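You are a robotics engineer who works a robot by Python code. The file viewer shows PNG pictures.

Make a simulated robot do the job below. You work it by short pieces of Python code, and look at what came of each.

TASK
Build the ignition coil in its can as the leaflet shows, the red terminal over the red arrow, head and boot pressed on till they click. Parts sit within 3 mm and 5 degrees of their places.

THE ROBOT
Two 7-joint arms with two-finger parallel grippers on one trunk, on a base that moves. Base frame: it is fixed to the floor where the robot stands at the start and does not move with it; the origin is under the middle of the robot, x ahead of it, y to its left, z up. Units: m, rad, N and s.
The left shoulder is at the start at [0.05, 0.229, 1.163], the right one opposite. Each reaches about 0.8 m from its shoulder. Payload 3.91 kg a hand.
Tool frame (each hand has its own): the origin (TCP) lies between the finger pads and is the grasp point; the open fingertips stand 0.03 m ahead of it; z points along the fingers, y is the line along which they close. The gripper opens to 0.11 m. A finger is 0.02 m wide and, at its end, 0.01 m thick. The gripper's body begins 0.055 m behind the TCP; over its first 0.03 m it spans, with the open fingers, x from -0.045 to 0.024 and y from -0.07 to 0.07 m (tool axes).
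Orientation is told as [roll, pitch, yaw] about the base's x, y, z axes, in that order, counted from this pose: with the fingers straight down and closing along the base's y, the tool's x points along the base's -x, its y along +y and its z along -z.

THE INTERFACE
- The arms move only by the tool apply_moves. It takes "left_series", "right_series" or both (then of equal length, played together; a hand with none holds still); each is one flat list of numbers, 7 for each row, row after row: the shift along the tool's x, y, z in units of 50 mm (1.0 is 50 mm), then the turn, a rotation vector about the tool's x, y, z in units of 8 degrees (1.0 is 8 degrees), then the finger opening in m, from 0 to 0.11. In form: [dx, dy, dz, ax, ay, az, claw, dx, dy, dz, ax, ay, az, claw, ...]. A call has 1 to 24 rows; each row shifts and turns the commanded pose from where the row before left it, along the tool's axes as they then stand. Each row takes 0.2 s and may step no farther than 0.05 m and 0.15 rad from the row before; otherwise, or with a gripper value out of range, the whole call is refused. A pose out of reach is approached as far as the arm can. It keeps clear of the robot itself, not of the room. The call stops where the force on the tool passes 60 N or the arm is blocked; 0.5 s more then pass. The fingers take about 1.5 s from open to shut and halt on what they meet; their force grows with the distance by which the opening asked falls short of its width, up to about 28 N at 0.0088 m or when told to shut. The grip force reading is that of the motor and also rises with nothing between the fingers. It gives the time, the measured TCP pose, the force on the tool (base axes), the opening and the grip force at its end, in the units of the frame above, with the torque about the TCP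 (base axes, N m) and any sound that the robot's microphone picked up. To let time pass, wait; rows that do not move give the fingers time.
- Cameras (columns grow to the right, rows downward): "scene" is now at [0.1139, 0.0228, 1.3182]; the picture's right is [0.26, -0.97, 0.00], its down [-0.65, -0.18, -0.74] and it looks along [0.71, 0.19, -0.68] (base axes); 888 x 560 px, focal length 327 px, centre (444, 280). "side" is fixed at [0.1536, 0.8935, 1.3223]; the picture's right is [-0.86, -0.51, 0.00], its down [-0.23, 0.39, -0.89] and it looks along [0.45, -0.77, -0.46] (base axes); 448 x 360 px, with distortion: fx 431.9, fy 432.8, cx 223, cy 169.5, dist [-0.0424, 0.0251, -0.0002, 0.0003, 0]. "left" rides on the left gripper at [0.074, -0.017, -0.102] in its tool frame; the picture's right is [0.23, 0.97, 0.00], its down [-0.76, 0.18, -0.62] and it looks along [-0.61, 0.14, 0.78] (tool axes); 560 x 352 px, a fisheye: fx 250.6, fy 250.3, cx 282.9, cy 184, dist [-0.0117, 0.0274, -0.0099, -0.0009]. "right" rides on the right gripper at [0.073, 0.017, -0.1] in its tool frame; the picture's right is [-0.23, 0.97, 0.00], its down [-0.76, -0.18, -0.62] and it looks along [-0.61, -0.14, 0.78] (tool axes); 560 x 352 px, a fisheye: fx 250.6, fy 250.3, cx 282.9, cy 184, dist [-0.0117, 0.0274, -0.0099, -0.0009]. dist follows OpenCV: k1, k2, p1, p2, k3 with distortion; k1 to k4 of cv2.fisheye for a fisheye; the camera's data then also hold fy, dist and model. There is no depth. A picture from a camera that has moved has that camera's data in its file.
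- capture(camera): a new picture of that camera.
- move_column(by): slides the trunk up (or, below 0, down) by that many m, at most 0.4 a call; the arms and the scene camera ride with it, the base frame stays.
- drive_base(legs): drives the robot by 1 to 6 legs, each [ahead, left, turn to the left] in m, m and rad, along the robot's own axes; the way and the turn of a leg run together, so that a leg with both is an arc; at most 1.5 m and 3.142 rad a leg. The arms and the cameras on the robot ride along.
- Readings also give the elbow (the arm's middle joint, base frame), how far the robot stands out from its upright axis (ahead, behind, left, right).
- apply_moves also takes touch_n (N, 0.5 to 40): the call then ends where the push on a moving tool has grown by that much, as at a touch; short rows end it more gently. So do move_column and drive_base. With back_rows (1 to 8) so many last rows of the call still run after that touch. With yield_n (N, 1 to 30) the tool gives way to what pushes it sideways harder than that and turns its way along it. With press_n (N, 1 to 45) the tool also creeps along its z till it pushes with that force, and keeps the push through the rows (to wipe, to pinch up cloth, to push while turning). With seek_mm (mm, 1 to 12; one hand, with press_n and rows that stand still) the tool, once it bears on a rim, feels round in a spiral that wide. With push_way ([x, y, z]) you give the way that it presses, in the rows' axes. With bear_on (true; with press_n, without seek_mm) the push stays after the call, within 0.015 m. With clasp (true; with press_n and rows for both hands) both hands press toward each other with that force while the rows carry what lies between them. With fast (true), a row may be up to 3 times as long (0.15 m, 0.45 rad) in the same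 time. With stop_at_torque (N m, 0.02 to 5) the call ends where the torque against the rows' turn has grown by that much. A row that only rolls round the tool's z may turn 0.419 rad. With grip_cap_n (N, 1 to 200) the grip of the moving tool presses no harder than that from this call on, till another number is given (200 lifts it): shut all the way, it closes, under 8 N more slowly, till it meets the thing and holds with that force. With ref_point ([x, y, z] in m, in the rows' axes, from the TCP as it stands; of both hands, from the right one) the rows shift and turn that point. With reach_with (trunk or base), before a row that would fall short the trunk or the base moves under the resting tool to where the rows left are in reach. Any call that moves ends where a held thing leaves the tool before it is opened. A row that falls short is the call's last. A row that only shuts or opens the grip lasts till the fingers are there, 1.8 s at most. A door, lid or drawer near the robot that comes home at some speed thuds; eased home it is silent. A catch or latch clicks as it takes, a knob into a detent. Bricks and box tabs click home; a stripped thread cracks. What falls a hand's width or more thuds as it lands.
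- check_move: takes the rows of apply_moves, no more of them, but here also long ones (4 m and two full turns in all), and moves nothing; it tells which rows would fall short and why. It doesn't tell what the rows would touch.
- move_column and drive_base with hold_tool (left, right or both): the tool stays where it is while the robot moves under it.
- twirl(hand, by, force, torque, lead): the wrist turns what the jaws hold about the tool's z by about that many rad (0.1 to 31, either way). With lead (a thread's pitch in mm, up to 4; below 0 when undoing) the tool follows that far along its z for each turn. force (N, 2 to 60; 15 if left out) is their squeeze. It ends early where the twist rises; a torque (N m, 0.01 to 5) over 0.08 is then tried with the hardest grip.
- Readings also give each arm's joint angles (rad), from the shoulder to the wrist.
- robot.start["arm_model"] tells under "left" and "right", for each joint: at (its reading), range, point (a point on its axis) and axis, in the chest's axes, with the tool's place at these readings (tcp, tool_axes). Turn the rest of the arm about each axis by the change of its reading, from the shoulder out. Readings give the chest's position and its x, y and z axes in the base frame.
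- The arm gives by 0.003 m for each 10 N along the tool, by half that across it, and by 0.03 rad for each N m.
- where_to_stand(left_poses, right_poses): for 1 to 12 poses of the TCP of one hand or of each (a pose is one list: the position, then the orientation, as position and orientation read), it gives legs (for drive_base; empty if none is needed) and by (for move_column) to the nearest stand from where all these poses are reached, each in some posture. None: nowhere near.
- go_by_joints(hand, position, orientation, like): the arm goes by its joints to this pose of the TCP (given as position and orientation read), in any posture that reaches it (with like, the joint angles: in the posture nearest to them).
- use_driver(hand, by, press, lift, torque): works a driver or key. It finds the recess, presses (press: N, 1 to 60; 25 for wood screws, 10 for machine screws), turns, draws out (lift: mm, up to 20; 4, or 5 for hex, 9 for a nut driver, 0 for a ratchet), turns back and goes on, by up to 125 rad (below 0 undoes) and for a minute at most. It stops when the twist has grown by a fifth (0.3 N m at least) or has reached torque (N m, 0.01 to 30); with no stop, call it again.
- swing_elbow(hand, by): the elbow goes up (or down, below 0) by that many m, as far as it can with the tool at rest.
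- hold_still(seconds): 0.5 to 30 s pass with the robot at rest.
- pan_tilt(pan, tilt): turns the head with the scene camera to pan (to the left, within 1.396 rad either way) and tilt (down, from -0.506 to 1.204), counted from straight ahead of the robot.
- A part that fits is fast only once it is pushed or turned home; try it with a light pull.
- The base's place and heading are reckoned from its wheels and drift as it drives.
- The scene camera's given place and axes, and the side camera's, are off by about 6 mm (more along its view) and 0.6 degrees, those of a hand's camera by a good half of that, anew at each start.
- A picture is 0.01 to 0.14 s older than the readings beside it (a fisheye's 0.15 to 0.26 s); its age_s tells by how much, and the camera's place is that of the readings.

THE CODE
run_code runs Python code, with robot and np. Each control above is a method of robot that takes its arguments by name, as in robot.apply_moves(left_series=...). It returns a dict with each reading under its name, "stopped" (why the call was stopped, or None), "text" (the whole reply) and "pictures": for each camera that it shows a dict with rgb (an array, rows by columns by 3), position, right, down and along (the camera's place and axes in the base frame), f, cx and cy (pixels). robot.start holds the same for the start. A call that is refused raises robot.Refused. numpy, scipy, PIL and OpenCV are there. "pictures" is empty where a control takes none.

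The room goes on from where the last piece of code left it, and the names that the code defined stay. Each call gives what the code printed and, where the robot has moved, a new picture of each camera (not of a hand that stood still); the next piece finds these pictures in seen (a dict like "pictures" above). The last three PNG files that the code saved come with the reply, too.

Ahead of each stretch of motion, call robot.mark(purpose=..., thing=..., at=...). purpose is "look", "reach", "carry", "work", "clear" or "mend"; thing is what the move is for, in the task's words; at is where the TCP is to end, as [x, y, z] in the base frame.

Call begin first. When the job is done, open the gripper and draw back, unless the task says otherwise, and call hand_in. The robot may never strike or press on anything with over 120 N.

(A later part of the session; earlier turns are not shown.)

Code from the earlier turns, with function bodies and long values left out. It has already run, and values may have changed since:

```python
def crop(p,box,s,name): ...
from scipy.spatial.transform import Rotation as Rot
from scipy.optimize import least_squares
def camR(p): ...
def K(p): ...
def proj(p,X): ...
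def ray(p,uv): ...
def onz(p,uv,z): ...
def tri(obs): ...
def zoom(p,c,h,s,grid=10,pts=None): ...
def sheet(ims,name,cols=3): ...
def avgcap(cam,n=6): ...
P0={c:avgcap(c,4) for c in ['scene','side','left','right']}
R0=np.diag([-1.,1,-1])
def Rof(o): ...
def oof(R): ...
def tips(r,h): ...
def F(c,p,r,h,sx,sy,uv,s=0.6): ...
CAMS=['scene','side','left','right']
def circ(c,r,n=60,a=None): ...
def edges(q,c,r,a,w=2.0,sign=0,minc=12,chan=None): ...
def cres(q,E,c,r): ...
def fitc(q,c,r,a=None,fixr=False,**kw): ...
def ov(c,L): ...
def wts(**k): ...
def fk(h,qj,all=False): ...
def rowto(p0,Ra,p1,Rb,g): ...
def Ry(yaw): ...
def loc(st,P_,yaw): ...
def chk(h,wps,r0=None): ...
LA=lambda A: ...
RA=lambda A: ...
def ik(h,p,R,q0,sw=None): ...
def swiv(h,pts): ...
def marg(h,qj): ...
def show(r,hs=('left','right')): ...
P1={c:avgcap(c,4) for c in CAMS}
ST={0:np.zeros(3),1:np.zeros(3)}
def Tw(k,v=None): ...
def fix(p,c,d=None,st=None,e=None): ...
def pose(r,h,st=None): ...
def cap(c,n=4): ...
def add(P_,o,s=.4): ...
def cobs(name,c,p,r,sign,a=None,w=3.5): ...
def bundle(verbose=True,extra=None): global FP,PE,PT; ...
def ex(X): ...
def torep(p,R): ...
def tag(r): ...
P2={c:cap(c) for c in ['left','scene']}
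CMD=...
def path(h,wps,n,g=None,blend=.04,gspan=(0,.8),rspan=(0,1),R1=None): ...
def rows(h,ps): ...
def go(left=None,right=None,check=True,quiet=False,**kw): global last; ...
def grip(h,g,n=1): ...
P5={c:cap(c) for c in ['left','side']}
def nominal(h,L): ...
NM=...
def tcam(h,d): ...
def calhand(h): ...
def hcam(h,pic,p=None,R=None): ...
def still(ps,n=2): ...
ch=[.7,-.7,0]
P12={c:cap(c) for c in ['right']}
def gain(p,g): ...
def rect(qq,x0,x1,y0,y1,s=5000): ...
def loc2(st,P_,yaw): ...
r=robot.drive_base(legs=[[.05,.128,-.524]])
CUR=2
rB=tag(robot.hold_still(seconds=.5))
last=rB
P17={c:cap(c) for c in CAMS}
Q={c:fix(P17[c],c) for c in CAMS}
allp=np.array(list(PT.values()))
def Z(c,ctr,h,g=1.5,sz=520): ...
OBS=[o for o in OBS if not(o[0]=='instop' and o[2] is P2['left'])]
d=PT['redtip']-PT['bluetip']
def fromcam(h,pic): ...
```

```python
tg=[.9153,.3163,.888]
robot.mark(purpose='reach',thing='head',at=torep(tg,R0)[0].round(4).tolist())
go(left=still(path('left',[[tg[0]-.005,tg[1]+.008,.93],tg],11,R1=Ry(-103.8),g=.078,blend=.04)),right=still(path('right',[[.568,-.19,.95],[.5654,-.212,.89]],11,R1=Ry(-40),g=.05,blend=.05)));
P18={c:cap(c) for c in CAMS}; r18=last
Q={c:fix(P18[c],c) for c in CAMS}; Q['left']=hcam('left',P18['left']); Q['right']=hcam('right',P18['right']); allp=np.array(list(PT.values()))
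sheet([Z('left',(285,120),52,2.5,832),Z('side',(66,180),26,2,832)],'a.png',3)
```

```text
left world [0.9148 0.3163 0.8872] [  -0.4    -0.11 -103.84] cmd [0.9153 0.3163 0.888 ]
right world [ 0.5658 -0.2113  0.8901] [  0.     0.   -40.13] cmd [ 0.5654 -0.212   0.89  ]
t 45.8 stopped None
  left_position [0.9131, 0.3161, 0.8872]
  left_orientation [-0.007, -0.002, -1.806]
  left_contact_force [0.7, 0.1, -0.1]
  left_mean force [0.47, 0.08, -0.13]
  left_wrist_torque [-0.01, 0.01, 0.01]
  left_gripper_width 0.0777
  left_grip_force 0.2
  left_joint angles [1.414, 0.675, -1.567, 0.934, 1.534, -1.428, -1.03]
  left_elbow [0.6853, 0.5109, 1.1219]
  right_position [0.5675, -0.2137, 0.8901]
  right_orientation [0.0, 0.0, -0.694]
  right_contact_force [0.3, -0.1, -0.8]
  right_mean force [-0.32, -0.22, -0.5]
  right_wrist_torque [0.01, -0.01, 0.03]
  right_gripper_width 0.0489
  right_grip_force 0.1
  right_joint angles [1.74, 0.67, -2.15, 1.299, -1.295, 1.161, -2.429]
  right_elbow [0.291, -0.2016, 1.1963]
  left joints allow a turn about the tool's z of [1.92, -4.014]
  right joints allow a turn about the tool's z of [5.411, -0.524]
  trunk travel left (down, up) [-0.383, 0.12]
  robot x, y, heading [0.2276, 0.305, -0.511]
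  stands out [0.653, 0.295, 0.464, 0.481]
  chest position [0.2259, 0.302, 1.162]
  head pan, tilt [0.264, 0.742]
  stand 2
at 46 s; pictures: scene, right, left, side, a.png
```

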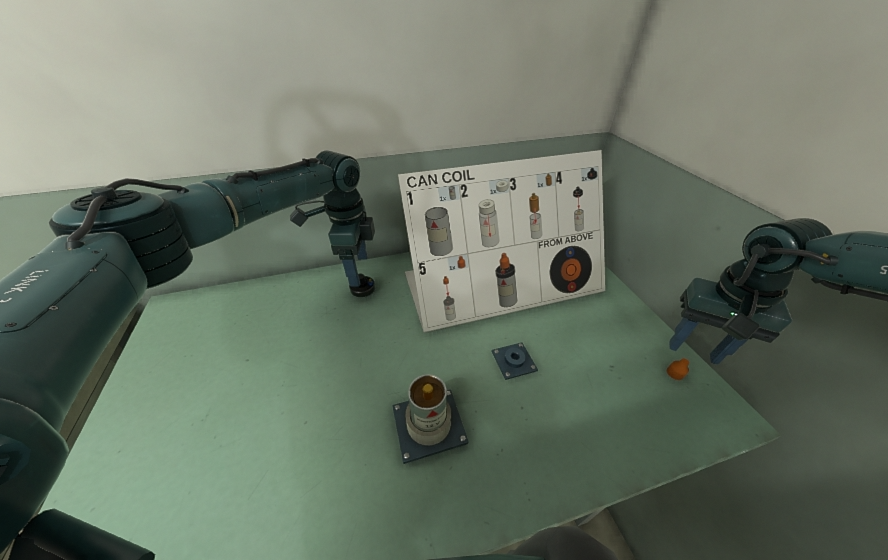

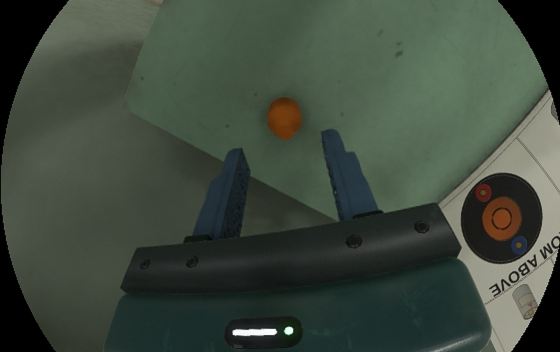

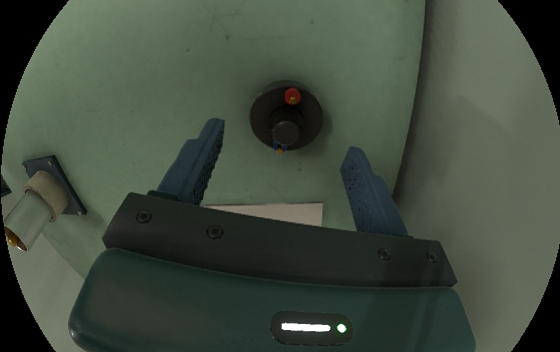

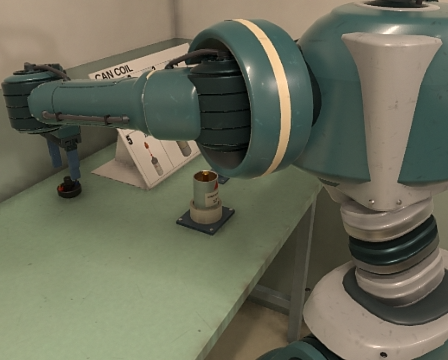

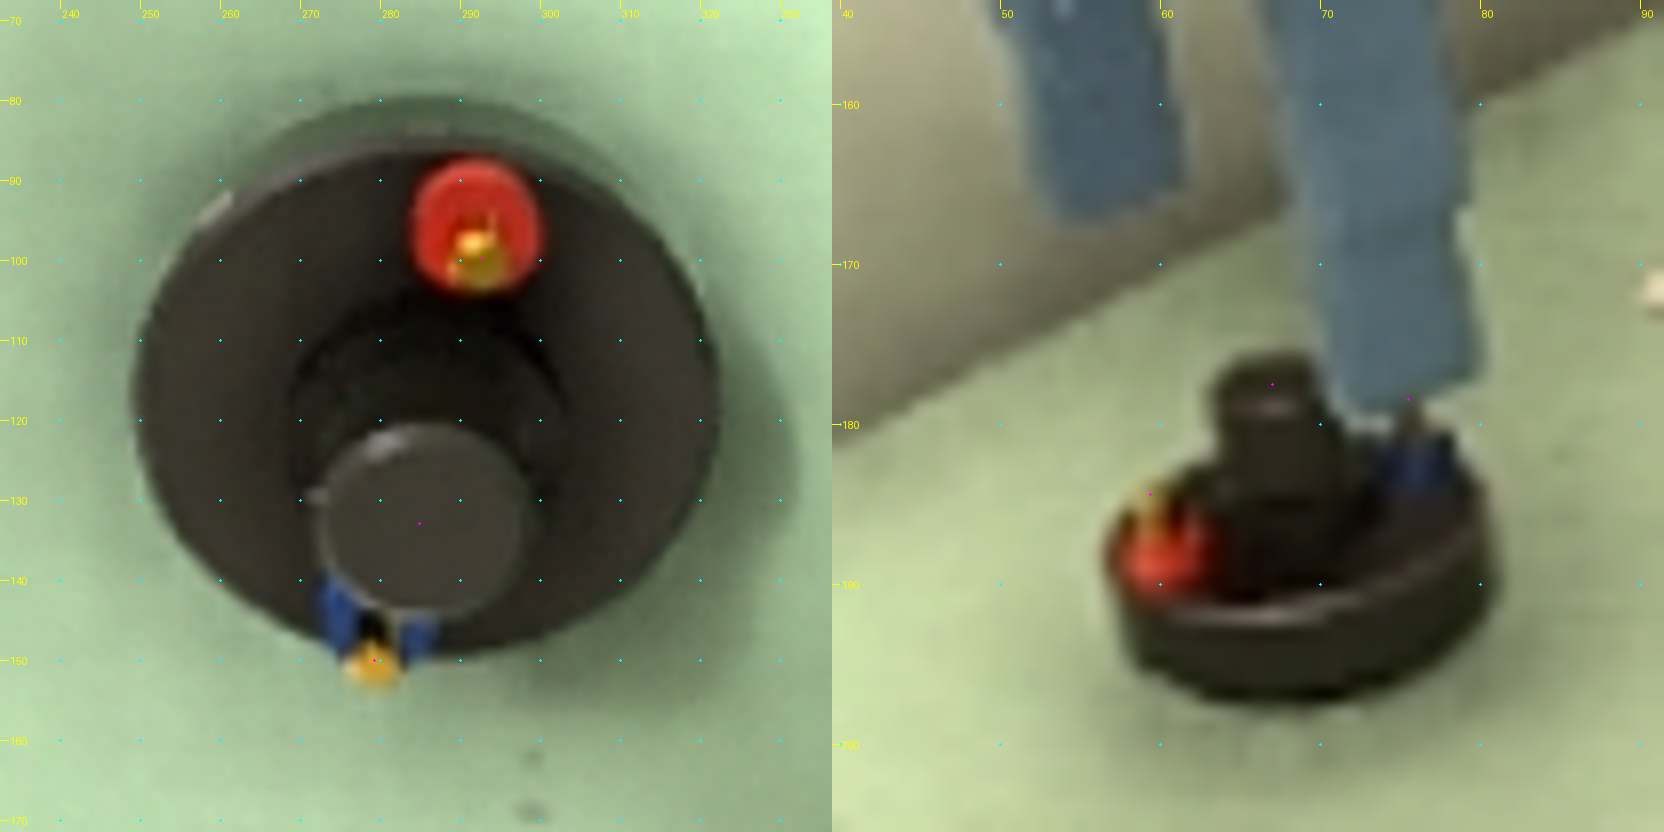

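```python
q=Q['left']
a=onz(q,(292.3,100.4),.832);b=onz(q,(279.2,150.8),.832); d=a-b; print((a+b)/2,np.degrees(np.arctan2(d[1],d[0])),np.linalg.norm(d))
print('tower',onz(q,(285.3,132.6),.8415))
hc=[.9153,.3163]
for z in(.813,.815,.817):
    c_,r_,E,sd=fitc(q,[*hc,z],.028,a=np.arange(170,370,4.),sign=1,w=3); print('top',c_.round(4),round(r_,5),len(E),round(sd,2))
for z in(.800,.802,.804):
    for nm,qq,a0 in [('hand',q,89),('side',fix(P0['side'],'side'),143),('scene',fix(P17['scene'],'scene'),185),('right',fix(P17['right'],'right'),215)]:
        c_,r_,E,sd=fitc(qq,[*hc,z],.028,a=np.arange(a0-55,a0+55,4.),sign=1,w=2.5,fixr=True,minc=6); print('bot',nm,c_.round(4),len(E),round(sd,2))
L=[([*hc,.80],.028),([*hc,.815],.028),([*hc,.8415],.009)]
ims=[]
for qq,h in [(fix(P0['side'],'side'),20),(hcam('left',P5['left'],np.array([.5097,.4572,.8412]),Ry(24.9)),20),(hcam('right',P12['right'],np.array([.6585,.0601,.9060]),Ry(.15)),20)]:
    u=np.vstack([proj(qq,circ(p_,r_,40)) for p_,r_ in L]); ims.append(zoom(gain(qq,2.5),u.mean(0),h,13,10,u))
sheet(ims,'a.png',3)
```

```text
[0.91537765 0.31654248 0.832     ] 76.50928751283247 0.040800742844025906
tower [0.91527509 0.31673627 0.8415    ]
top [0.9159 0.3146 0.813 ] 0.02871 45 0.36
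top [0.9159 0.3155 0.815 ] 0.02839 45 0.36
top [0.9159 0.3164 0.817 ] 0.02807 45 0.36
bot hand [0.9154 0.3148 0.8   ] 22 0.69
bot side [0.9187 0.3128 0.8   ] 28 0.32
bot scene [0.9199 0.3172 0.8   ] 28 0.1
bot right [0.9223 0.3107 0.8   ] 28 0.72
bot hand [0.9157 0.3153 0.802 ] 20 0.4
bot side [0.9158 0.3149 0.802 ] 28 0.31
bot scene [0.9179 0.3171 0.802 ] 28 0.1
bot right [0.9199 0.3092 0.802 ] 28 0.71
bot hand [0.9156 0.3158 0.804 ] 21 0.4
bot side [0.9129 0.317  0.804 ] 28 0.33
bot scene [0.9158 0.3168 0.804 ] 28 0.11
bot right [0.9171 0.3081 0.804 ] 28 0.67
at 46 s; pictures: a.png
```

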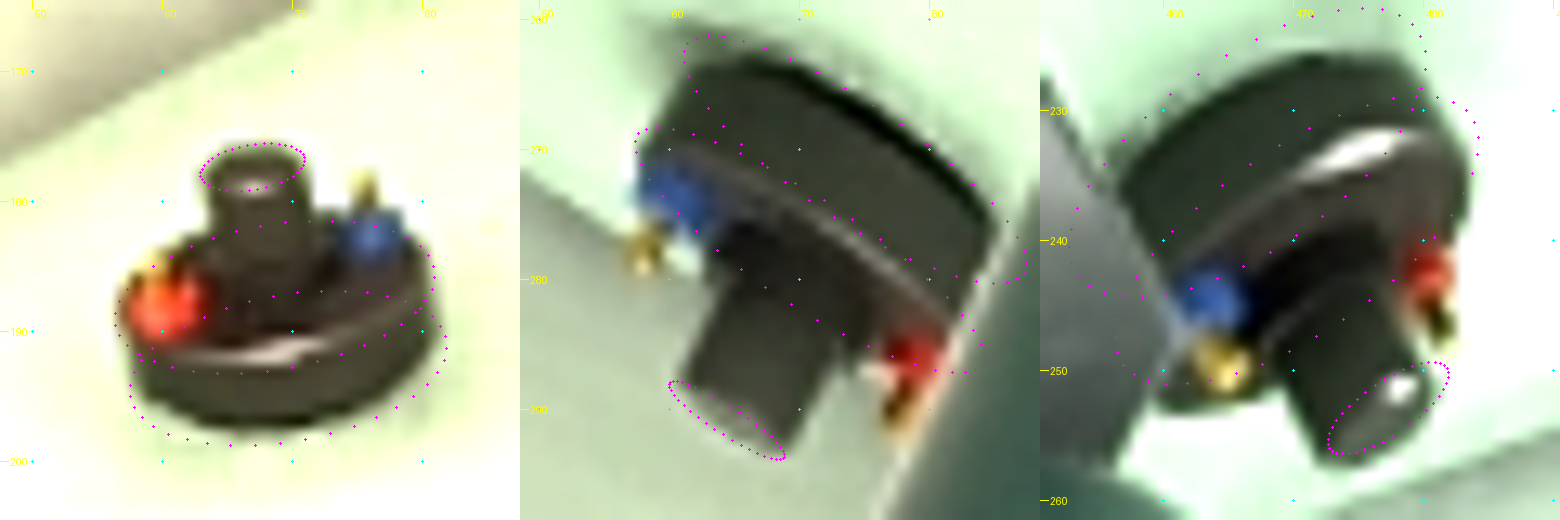

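```python
tg=[.9157,.3164,.8368]
robot.mark(purpose='reach',thing='head',at=torep(tg,R0)[0].round(4).tolist())
r=go(left=still(path('left',[tg],7,g=.072,R1=Ry(-103.6)),1),touch_n=5,quiet=True); print(r['stopped'],r['left_contact_force'])
P19={c:cap(c) for c in ['left']}; q=hcam('left',P19['left'])
c_,r_,E,sd=fitc(q,[*hc,.817],.028,a=np.arange(200,340,4.),sign=1,w=3,fixr=True); print('top',c_.round(4),round(r_,5),len(E),round(sd,2))
ok=r['stopped'] is None and np.linalg.norm(c_[:2]-tg[:2])<.0015 and len(E)>20
if ok: go(left=still(grip('left',0.0),1),grip_cap_n=200)
P20={c:cap(c) for c in ['left','side']}; q=hcam('left',P20['left'])
sheet([zoom(gain(q,2.5),(285,150),60,7,10,proj(q,circ(c_,r_))),zoom(gain(P20['side'],2),(69,185),28,15,10)],'a.png',3)
```

```text
left world [0.9146 0.3158 0.837 ] [   0.11   -0.11 -103.67] cmd [0.9157 0.3164 0.8368]
None [0.3, 0.0, 0.7]
top [0.9168 0.3173 0.817 ] 0.028 30 1.0
left world [0.9147 0.3155 0.8371] [  -0.29   -0.23 -103.67] cmd [0.9157 0.3164 0.8368]
t 49.5 stopped None
  left_position [0.913, 0.3153, 0.8371]
  left_orientation [-0.005, -0.004, -1.803]
  left_contact_force [-0.2, -0.7, 0.3]
  left_mean force [-0.03, -0.12, 0.03]
  left_wrist_torque [-0.06, -0.03, -0.06]
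  left_gripper_width 0.055
  left_grip_force 27.8
  left_joint angles [1.333, 0.63, -1.595, 0.853, 1.538, -1.325, -1.059]
  left_elbow [0.6856, 0.4956, 1.1012]
  left joints allow a turn about the tool's z of [1.92, -4.014]
  trunk travel left (down, up) [-0.383, 0.12]
  robot x, y, heading [0.2276, 0.305, -0.511]
  stands out [0.652, 0.295, 0.453, 0.481]
  chest position [0.2253, 0.3028, 1.1639]
  head pan, tilt [0.264, 0.742]
  stand 2
at 50 s; pictures: scene, left, side, a.png
```

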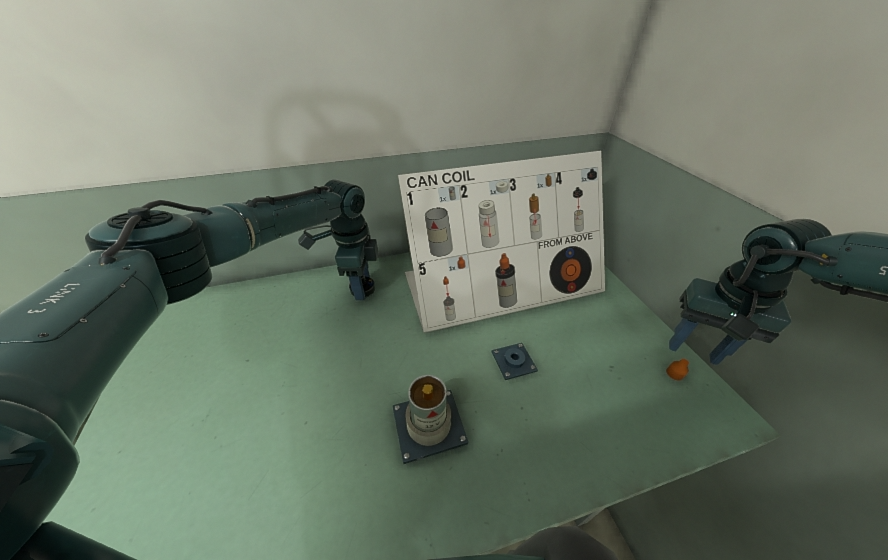

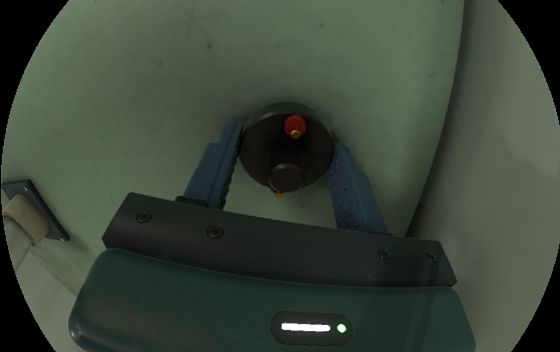

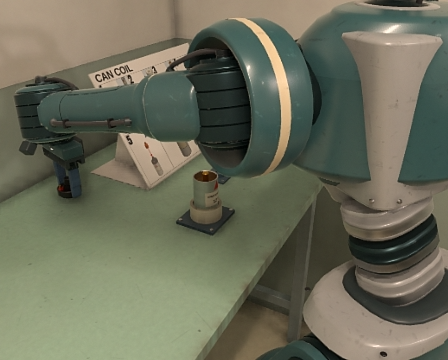

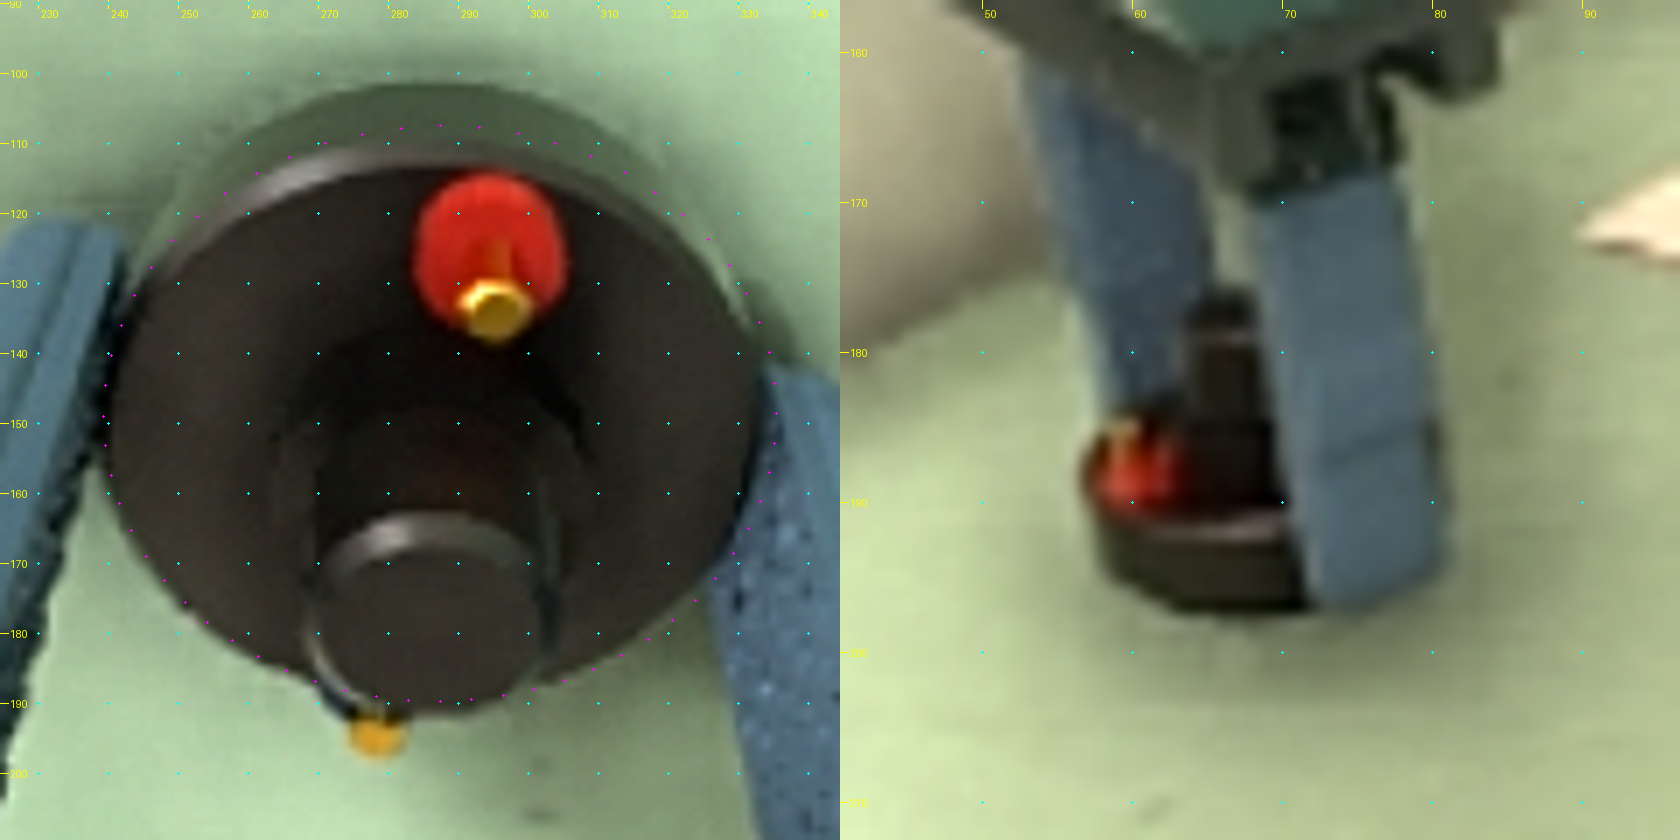

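```python
a=onz(q,(295.3,133.8),.832);b=onz(q,(278.4,194.2),.832); d=a-b; hd=np.degrees(np.arctan2(d[1],d[0])); print((a+b)/2,hd,np.linalg.norm(d))
yaw=-103.6+(182.2-hd); print(yaw)
tg=[.5819,.2365,.968]
robot.mark(purpose='carry',thing='head',at=torep(tg,R0)[0].round(4).tolist())
go(left=still(path('left',[[.895,.335,.985],tg],20,R1=Ry(yaw),blend=.11,rspan=(.15,1)),3));
P21={c:cap(c) for c in ['left','side','scene']}; q=hcam('left',P21['left'])
sheet([zoom(gain(q,2),(285,135),70,6,10,proj(q,circ(PT['cantop'],.0235))),zoom(gain(P21['side'],1.5),(205,170),35,12,10)],'a.png',3)
```

```text
[0.91597806 0.31795596 0.832     ] 76.97439860623942 0.03981033511323632
1.6256013937605758
left world [0.58   0.2377 0.9701] [0.17 0.23 1.47] cmd [0.5819 0.2365 0.968 ]
t 54.2 stopped None
  left_position [0.5788, 0.2354, 0.9701]
  left_orientation [0.003, 0.004, 0.032]
  left_contact_force [0.2, 0.0, -1.1]
  left_mean force [0.02, -0.06, -0.68]
  left_wrist_torque [0.0, 0.03, 0.0]
  left_gripper_width 0.055
  left_grip_force 27.7
  left_joint angles [1.553, 0.691, -1.566, 2.194, 1.56, -1.574, 2.047]
  left_elbow [0.6944, 0.5159, 1.161]
  left joints allow a turn about the tool's z of [5.061, -0.873]
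  trunk travel left (down, up) [-0.383, 0.12]
  robot x, y, heading [0.2276, 0.305, -0.511]
  stands out [0.597, 0.295, 0.469, 0.481]
  chest position [0.2253, 0.3029, 1.1638]
  head pan, tilt [0.264, 0.742]
  stand 2
at 54 s; pictures: scene, left, side, a.png
```

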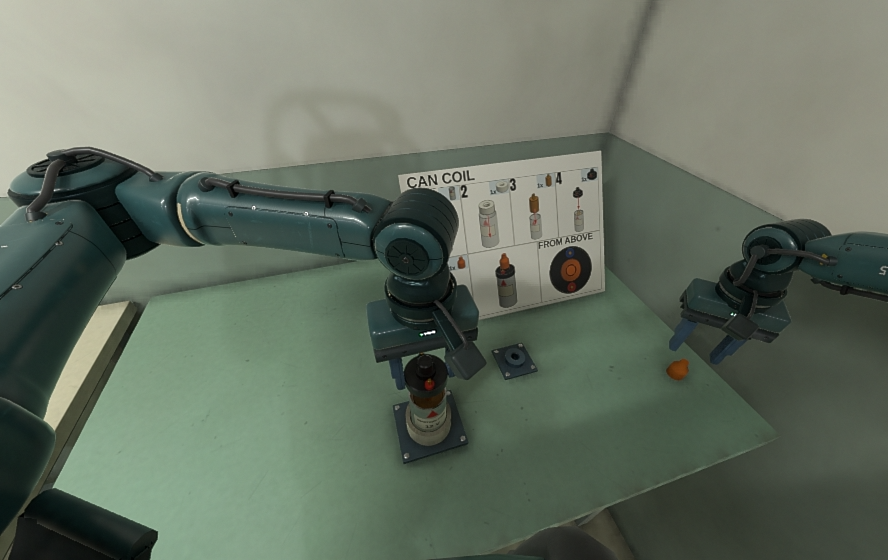

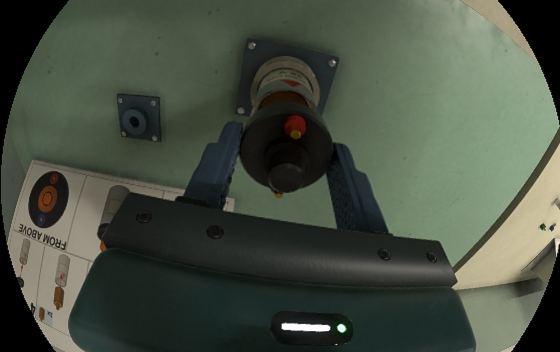

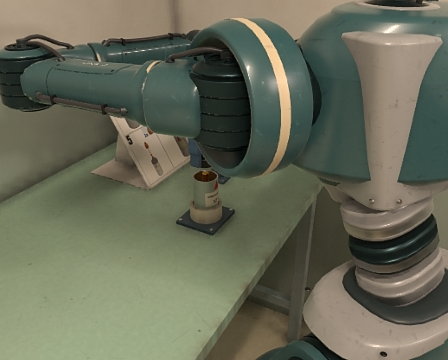

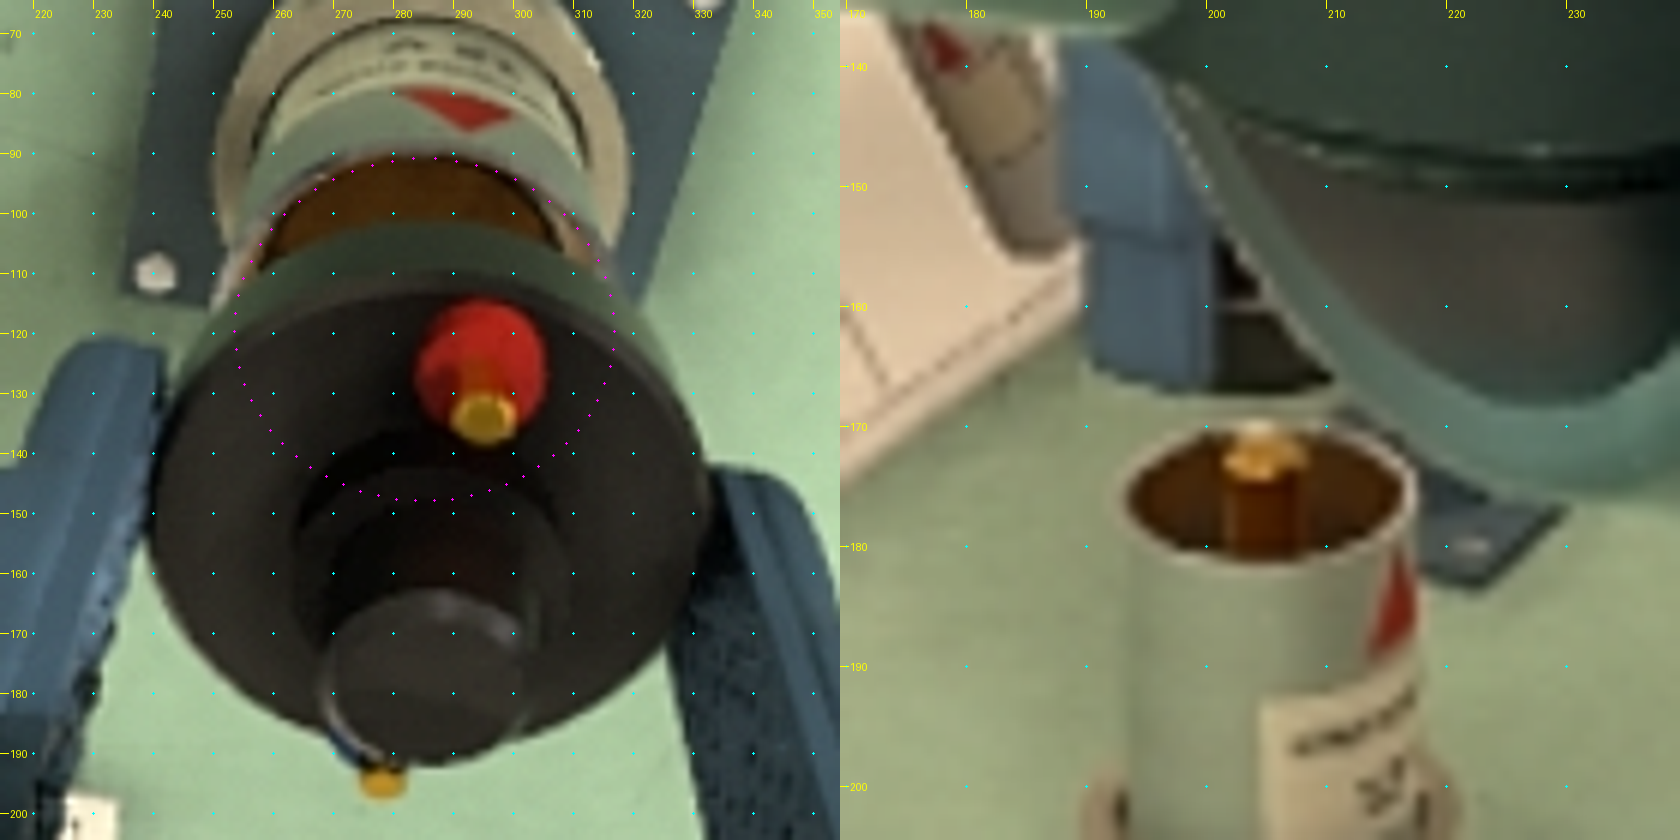

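```python
t=CMD['left'][0]
def blob(pic,uv,rad=5):
    im=pic['rgb'].astype(float); u,v=np.array(uv,float)
    for it in range(3):
        Y,X=np.mgrid[int(v)-rad-1:int(v)+rad+2,int(u)-rad-1:int(u)+rad+2]; m=np.hypot(X-u,Y-v)<=rad
        r_=im[Y,X,0]; bg=np.percentile(r_[m],15); top=np.percentile(r_[m],80); w=np.clip((r_-bg)/(top-bg)*2-.5,0,1)*m*(im[Y,X,1]-r_<14)
        u,v=(w*X).sum()/w.sum(),(w*Y).sum()/w.sum()
    return np.array([u,v])
def pnp(h,pic,names,rad=5):
    p,R=CMD[h][:2]; q=hcam(h,pic); uv=np.array([blob(pic,proj(q,PT[n])[0],rad if n[0]=='s' else 4) for n in names]); X=np.array([PT[n] for n in names])
    f=lambda x:np.r_[(proj(hcam(h,pic,p+x[:3],Rot.from_rotvec(x[3:]).as_matrix()@R),X)-uv).ravel()/.3,x[3:]/.004]
    s=least_squares(f,np.zeros(6),x_scale=.001); print('pnp',(s.x[:3]*1000).round(1),np.degrees(s.x[3:]).round(2),(s.fun[:-3]*.3).round(1)); return s.x
x=pnp('left',P21['left'],['scrFL','scrFR','scrBR','wFL','wFR','wBL'])
tt=t+x[:3]; RR=Rot.from_rotvec(x[3:]).as_matrix()@CMD['left'][1]; q=hcam('left',P21['left'],tt,RR)
c1,r1,E,sd=fitc(q,PT['cantop'],.0237,a=np.arange(160,235,3.),sign=1,w=3,chan=[0,.5,.85],fixr=True,minc=5); print('can hand',c1.round(4),len(E),sd)
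c2,r1,E,sd=fitc(q,tt+[0,0,-.0328],.028,a=np.arange(140,250,3.),sign=1,w=2,chan=[1,0,0],fixr=True,minc=4); print('head bottom',c2.round(4),len(E),sd)
c2,r1,E,sd=fitc(q,tt+[0,0,-.0208],.028,a=np.r_[np.arange(-70,-15,3.),np.arange(40,75,3.)],sign=1,w=2,fixr=True,minc=4); print('head top',c2.round(4),len(E),sd)
print('tower',onz(q,(285.3,178),tt[2]+.004))
a=onz(q,(295.2,134),tt[2]-.005);b=onz(q,(278.3,194.2),tt[2]-.005); d=a-b; print('terminals',(a+b)/2,np.degrees(np.arctan2(d[1],d[0]))%360,np.linalg.norm(d))
def oncyl(q,uv,c,r):
    d=ray(q,uv);o_=q['position']-c; A_=d[:2]@d[:2];B_=2*o_[:2]@d[:2];C_=o_[:2]@o_[:2]-r*r; s=(-B_-np.sqrt(B_*B_-4*A_*C_))/2/A_; X=o_+s*d
    return round(np.degrees(np.arctan2(X[1],X[0]))%360,2),round(X[2]+c[2],4)
print([oncyl(q,uv,c1,.0262) for uv in[(292.6,86.7),(280.5,79.3),(300.8,83.4)]])
qs=fix(P21['scene'],'scene')
c3,r3,E,sd=fitc(qs,PT['cantop'],.0237,a=np.arange(115,215,3.),sign=1,w=2,fixr=True,minc=5,chan=[0,.5,.85]); print('can scene',c3.round(4),len(E),sd)
c3,r3,E,sd=fitc(qs,tt+[0,0,-.0208],.028,a=np.r_[np.arange(-70,-40,3.),np.arange(15,40,3.)],sign=1,w=2,fixr=True,minc=5); print('head top scene',c3.round(4),len(E),sd)
c3,r3,E,sd=fitc(qs,tt+[0,0,-.0328],.028,a=np.arange(110,220,3.),sign=1,w=2,fixr=True,minc=3,chan=[1,0,0]); print('head bot scene',c3.round(4),len(E),sd)
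sheet([zoom(gain(qs,2),(428,388),42,10,10)],'a.png')
```

```text
pnp [-0.9 -0.7  1.9] [ 0.31  0.01 -0.19] [ 0.1 -0.   0.1 -0.2 -0.   0.4 -0.7  0.1  1.   0.1 -0.3 -0.3]
can hand [0.5812 0.236  0.9013] 25 0.5591468503106292
head bottom [0.5812 0.2361 0.9371] 14 0.6533098306905839
head top [0.581  0.2362 0.9491] 31 0.14339620342842088
tower [0.5805161  0.23540431 0.97391902]
terminals [0.57966724 0.23566919 0.96491902] 181.95642401155845 0.03977731143509798
[(np.float64(182.71), np.float64(0.8992)), (np.float64(201.94), np.float64(0.8794)), (np.float64(166.06), np.float64(0.8806))]
can scene [0.5794 0.2351 0.9013] 34 0.5407558776725411
head top scene [0.5808 0.2372 0.9491] 19 0.0705563191028296
head bot scene [0.5812 0.2367 0.9371] 31 0.6471411233931864
at 54 s; pictures: a.png
```

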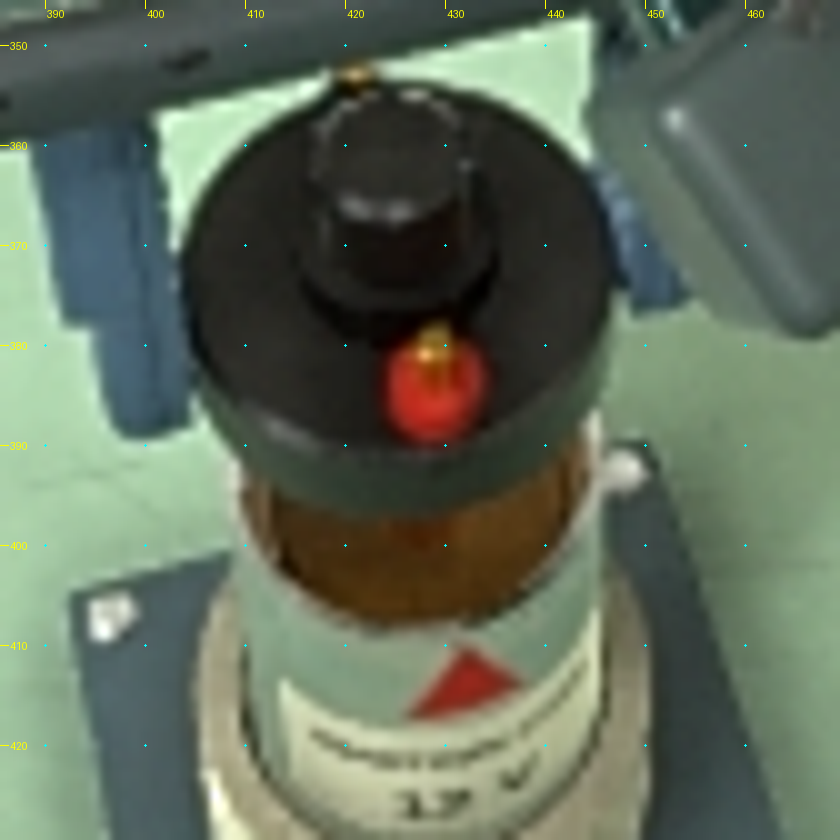

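```python
xy=[.5824,.2365]; R=Ry(yaw+.2)
robot.mark(purpose='carry',thing='head',at=torep([*xy,.936],R0)[0].round(4).tolist())
zs=[.965,.960,.955,.950,.946,.943,.941,.939,.9375,.936,.9345,.933,.9315,.930]
r=go(left=[(np.array([*xy,z]),R,0.) for z in zs],touch_n=5)
P22={c:cap(c) for c in ['left','side','scene']}; q=hcam('left',P22['left'])
sheet([zoom(gain(q,2),(285,135),66,4,10),zoom(gain(P22['side'],1.5),(205,178),26,10,10),zoom(gain(P22['scene'],2),(428,395),33,8,10)],'a.png',3)
```

```text
left world [0.5812 0.2353 0.9334] [0.11 0.17 1.93] cmd [0.5824 0.2365 0.93  ]
t 57.7 stopped stopped in row 14 (left hand): the force on the tool changed by as much as was asked; the commanded pose now lies on the row's line, as far along as the tool got
  left_position [0.5801, 0.233, 0.9334]
  left_orientation [0.002, 0.003, 0.04]
  left_contact_force [-0.4, -0.6, -2.0]
  left_wrist_torque [-0.09, -0.04, 0.0]
  left_gripper_width 0.055
  left_grip_force 27.7
  left_joint angles [1.48, 0.689, -1.618, 2.182, 1.457, -1.527, 2.051]
  left_elbow [0.6913, 0.5119, 1.138]
  left joints allow a turn about the tool's z of [5.061, -0.873]
  trunk travel left (down, up) [-0.384, 0.119]
  robot x, y, heading [0.2276, 0.305, -0.511]
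  stands out [0.597, 0.295, 0.47, 0.481]
  chest position [0.2253, 0.3028, 1.1638]
  head pan, tilt [0.264, 0.742]
  heard snap
  stopped in row 14 (left hand) the force on the tool changed by as much as was asked; the commanded pose now lies on the row's line, as far along as the tool got
  stand 2
at 58 s; pictures: scene, left, side, a.png
```

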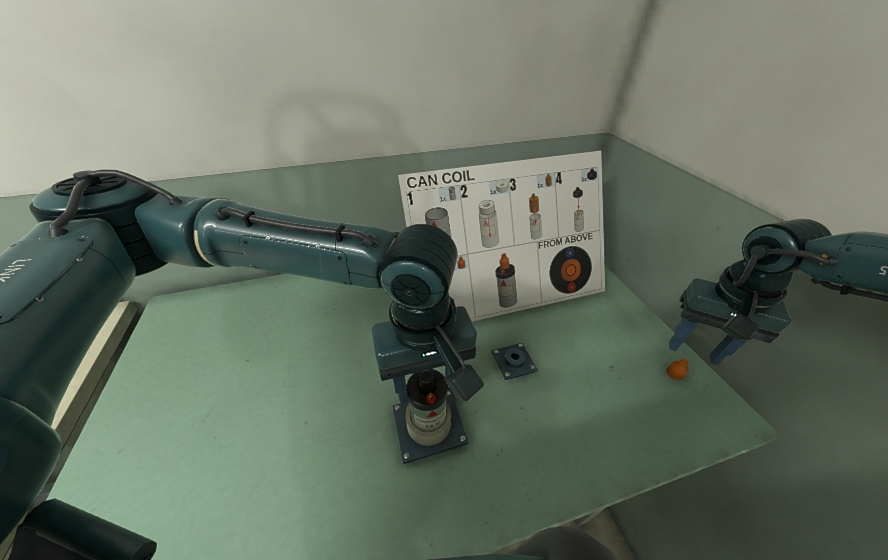

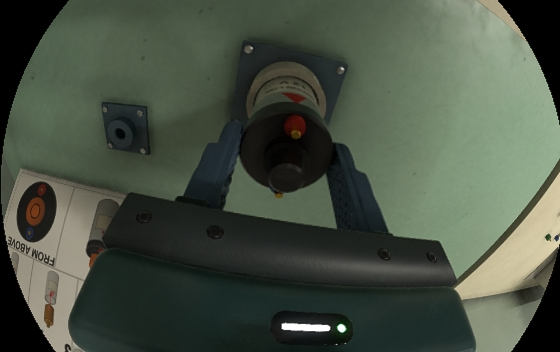

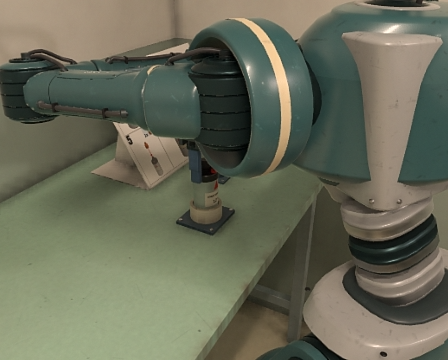

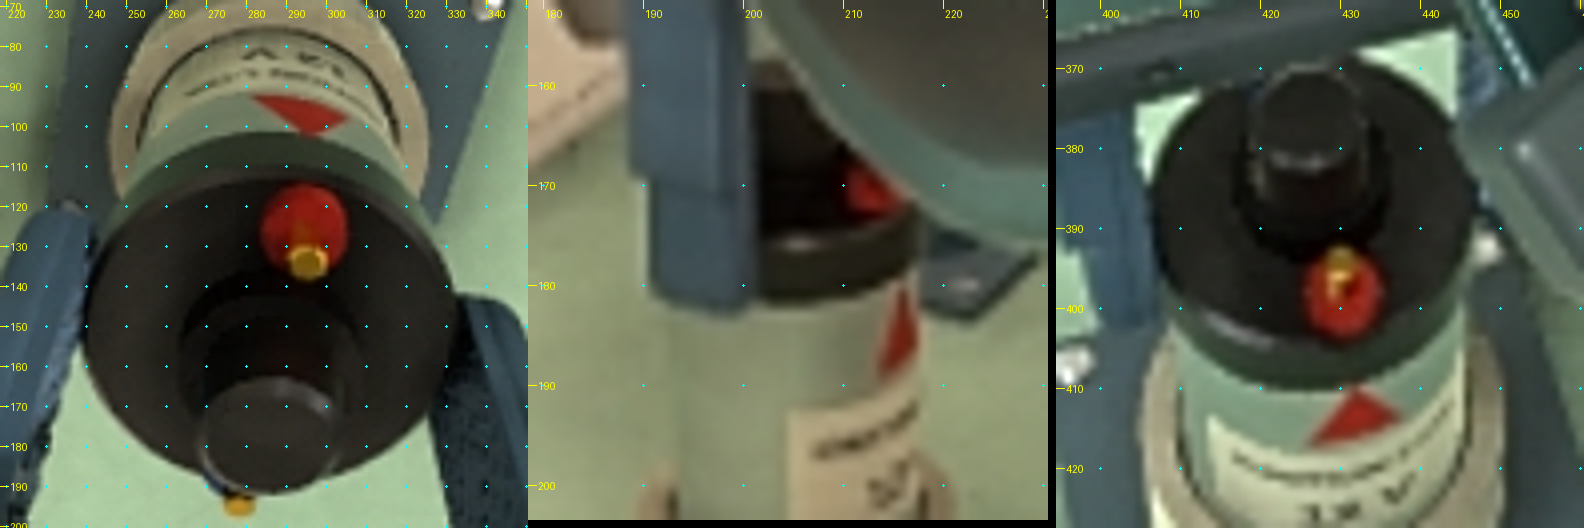

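```python
CMD['left'][0]=np.array([.5815,.2362,.9334]); CMD['left'][1]=R; p0=CMD['left'][0].copy()
robot.mark(purpose='work',thing='head',at=torep(p0,R0)[0].round(4).tolist())
def dz(h,p0,L,g=0.): return [(p0+[0,0,d],CMD[h][1],g) for d in L]
r=go(left=dz('left',p0,[-.002,-.004,-.005,-.005,-.005]),quiet=True); print(r['left_contact_force'],r.get('left_mean force'),r.get('heard'),r['stopped'])
r=go(left=dz('left',p0,[-.002,0,.0012,.0012,.0012,.0012]),quiet=True); print(r['left_contact_force'],r.get('left_mean force'),r.get('heard'),r['stopped'])
P23={c:cap(c) for c in ['left','side','scene']}; q=hcam('left',P23['left'])
sheet([zoom(gain(q,2),(285,135),66,4,10),zoom(gain(P23['side'],1.5),(205,178),26,10,10),zoom(gain(P23['scene'],2),(428,395),33,8,10)],'a.png',3)
```

```text
left world [0.581  0.2351 0.9333] [ 0.23 -0.06  2.1 ] cmd [0.5815 0.2362 0.9284]
[-0.9, 1.1, 10.3] [-0.91, 1.31, 10.11] None None
left world [0.5812 0.2355 0.9334] [0.06 0.11 1.99] cmd [0.5815 0.2362 0.9346]
[-0.4, -0.5, -3.6] [-0.29, -0.95, -3.34] None None
at 60 s; pictures: scene, side, a.png
```

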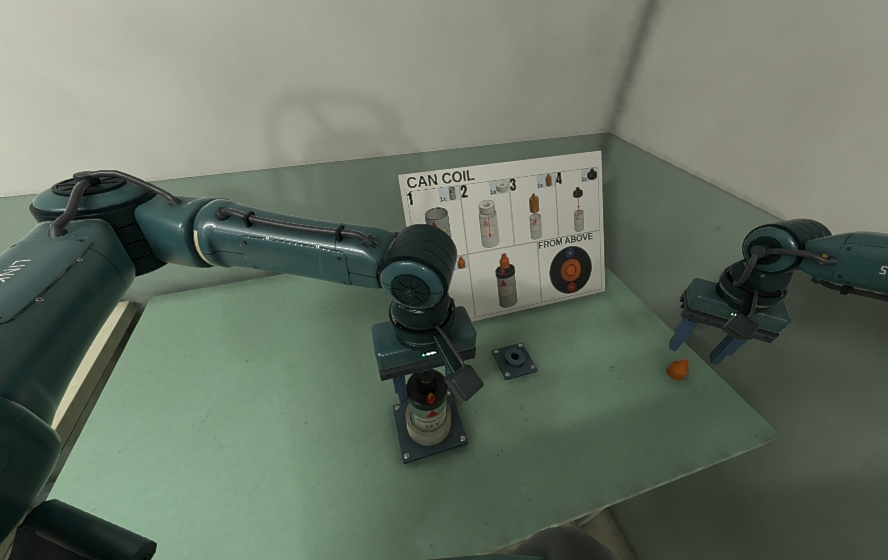

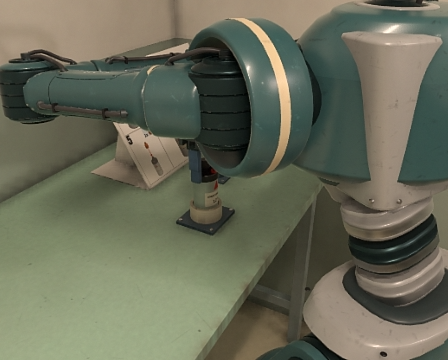

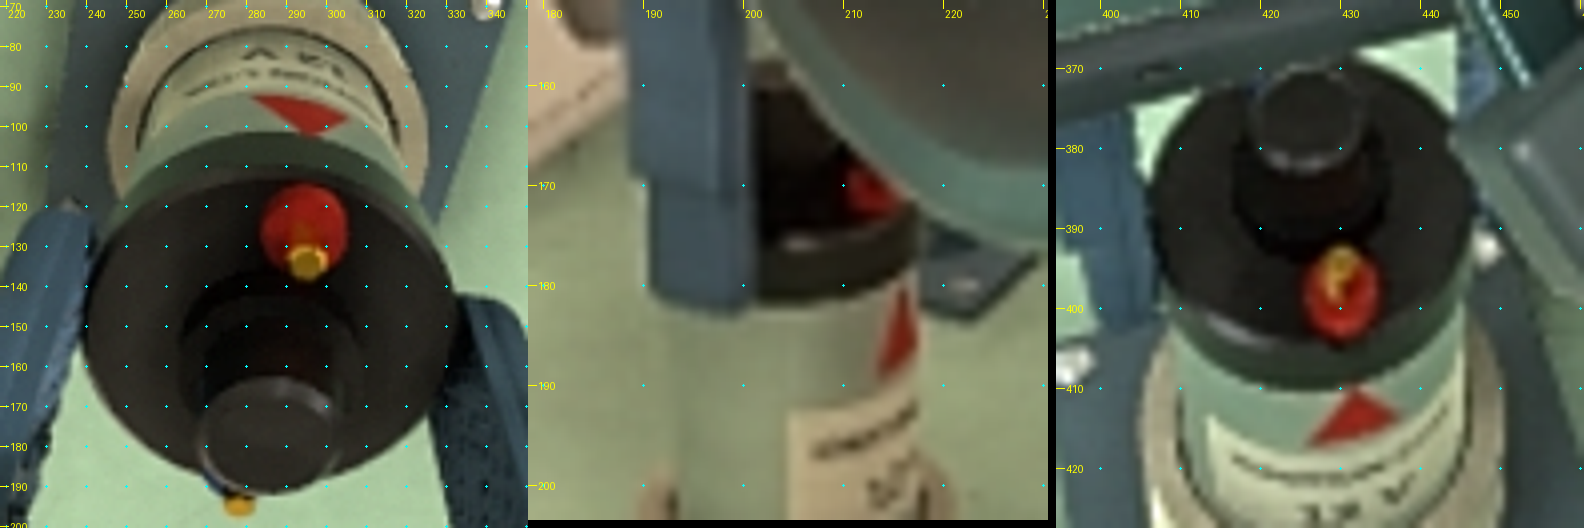

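```python
P24={c:cap(c) for c in ['right']}; qr=hcam('right',P24['right']); bc=[.5654,-.212]
for z in(.80,.802):
    for nm,qq,a0 in[('hand',qr,127),('scene',fix(P23['scene'],'scene'),116),('scene1',fix(P1['scene'],'scene'),125),('side',fix(P0['side'],'side'),110),('r0',fix(P0['right'],'right'),152)]:
        cb,rb,E,sd=fitc(qq,[*bc,z],.0133,a=np.arange(a0-75,a0+75,4.),sign=-1,chan=ch,w=3,minc=3); print(nm,cb.round(4),round(rb,4),len(E),round(sd,2))
bc=[.5648,-.2117]
L=[([*bc,.80],.0133),([*bc,.82],.0133),([*bc,.836],.006)]
ims=[]
for qq,h in [(qr,26),(fix(P0['side'],'side'),13),(hcam('right',P12['right'],np.array([.6585,.0601,.9060]),Ry(.15)),20)]:
    u=np.vstack([proj(qq,circ(p_,r_,40)) for p_,r_ in L]); ims.append(zoom(gain(qq,1.8),u.mean(0),h,260//h,10,u))
sheet(ims,'a.png',3)
```

```text
hand [ 0.5637 -0.2094  0.8   ] 0.0131 38 0.12
scene [ 0.5633 -0.2087  0.8   ] 0.0128 38 0.06
scene1 [ 0.5644 -0.21    0.8   ] 0.013 38 0.09
side [ 0.5614 -0.2067  0.8   ] 0.011 38 0.07
r0 [ 0.5644 -0.2104  0.8   ] 0.0123 38 0.1
hand [ 0.5632 -0.2087  0.802 ] 0.013 38 0.12
scene [ 0.5624 -0.2069  0.802 ] 0.0127 38 0.06
scene1 [ 0.5633 -0.2083  0.802 ] 0.013 38 0.09
side [ 0.5599 -0.2024  0.802 ] 0.011 38 0.06
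r0 [ 0.5628 -0.2096  0.802 ] 0.0122 38 0.1
at 60 s; pictures: a.png
```

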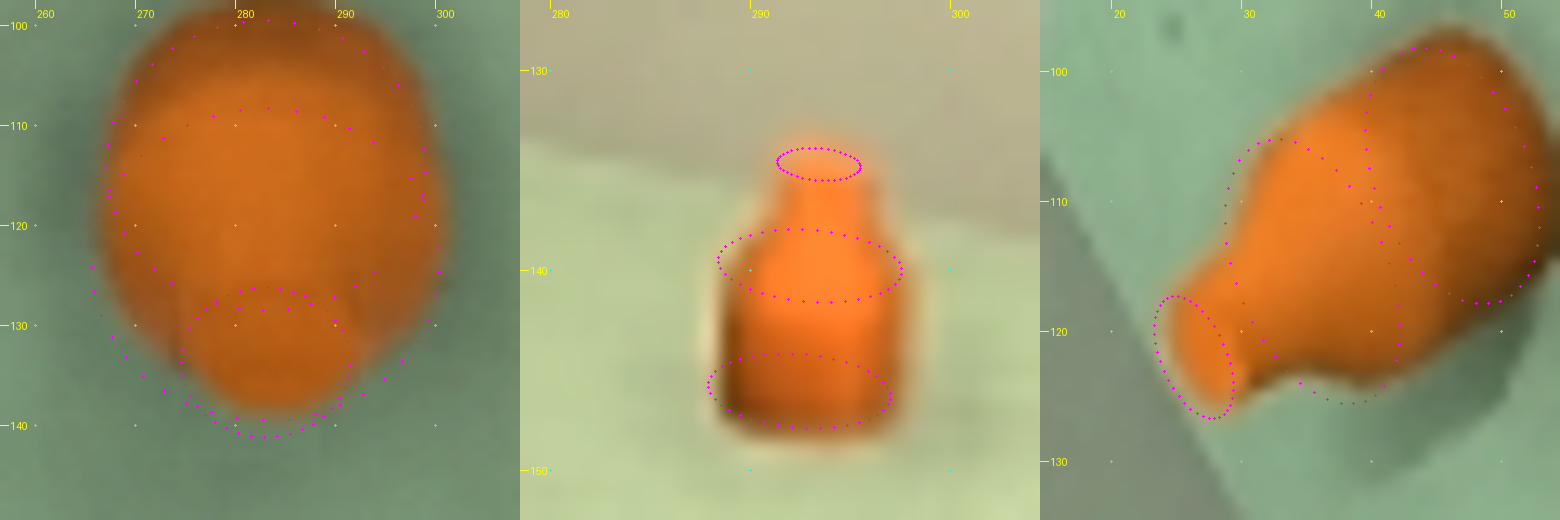

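```python
robot.mark(purpose='clear',thing='head',at=torep(p0+[0,0,.055],R0)[0].round(4).tolist())
r=go(left=[(p0-[0,0,.0005],CMD['left'][1],.06),(p0-[0,0,.0005],CMD['left'][1],.072)],quiet=True); print(r['left_gripper_width'],r['left_contact_force'],r.get('heard'))
tg=[.5638,-.2097,.835]
robot.mark(purpose='reach',thing='boot',at=torep(tg,R0)[0].round(4).tolist())
r=go(left=still(path('left',[p0+[0,0,.055]],7),1),right=still(path('right',[tg],7,g=.044),1),touch_n=5,quiet=True); print(r['stopped'],r['right_contact_force'],r.get('heard'))
P25={c:cap(c) for c in ['right']}; qr=hcam('right',P25['right'])
cb,rb,E,sd=fitc(qr,[*tg[:2],.80],.013,a=np.arange(52,202,4.),sign=-1,chan=ch,w=3,minc=3); print(cb.round(4),round(rb,4),len(E),round(sd,2))
ok=r['stopped'] is None and np.linalg.norm(cb[:2]-tg[:2])<.0015 and len(E)>20
if ok: go(right=still(grip('right',0.0),1))
P26={c:cap(c) for c in CAMS}; qr=hcam('right',P26['right'])
sheet([zoom(gain(qr,1.5),(285,150),44,6,10,proj(qr,circ(cb,rb))),zoom(gain(P26['left'],2),(285,115),53,5,10),zoom(gain(P26['side'],1.5),(205,178),26,10,10)],'a.png',3)
```

```text
left world [0.5814 0.2355 0.9336] [0.06 0.   1.99] cmd [0.5815 0.2362 0.9329]
0.0725 [0.3, -0.2, 0.5] None
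left world [0.5805 0.2361 0.9878] [0.06 0.11 1.99] cmd [0.5815 0.2362 0.9884]
right world [ 0.5633 -0.2104  0.8345] [  0.     0.   -40.13] cmd [ 0.5638 -0.2097  0.835 ]
None [-0.2, 0.2, -0.6] None
[ 0.5636 -0.2096  0.8   ] 0.0133 38 0.12
right world [ 0.5633 -0.2105  0.8346] [  0.     0.   -40.13] cmd [ 0.5638 -0.2097  0.835 ]
t 64.7 stopped None
  right_position [0.565, -0.2129, 0.8346]
  right_orientation [0.0, 0.0, -0.694]
  right_contact_force [-0.3, -0.1, 0.3]
  right_mean force [0.01, 0.06, 0.2]
  right_wrist_torque [0.0, 0.04, -0.01]
  right_gripper_width 0.0258
  right_grip_force 28.2
  right_joint angles [1.62, 0.637, -2.154, 1.239, -1.328, 1.066, -2.433]
  right_elbow [0.3007, -0.1954, 1.1667]
  right joints allow a turn about the tool's z of [5.411, -0.524]
  trunk travel left (down, up) [-0.384, 0.119]
  robot x, y, heading [0.2276, 0.305, -0.511]
  stands out [0.596, 0.295, 0.47, 0.472]
  chest position [0.2269, 0.3034, 1.164]
  head pan, tilt [0.264, 0.742]
  stand 2
at 65 s; pictures: scene, right, left, side, a.png
```

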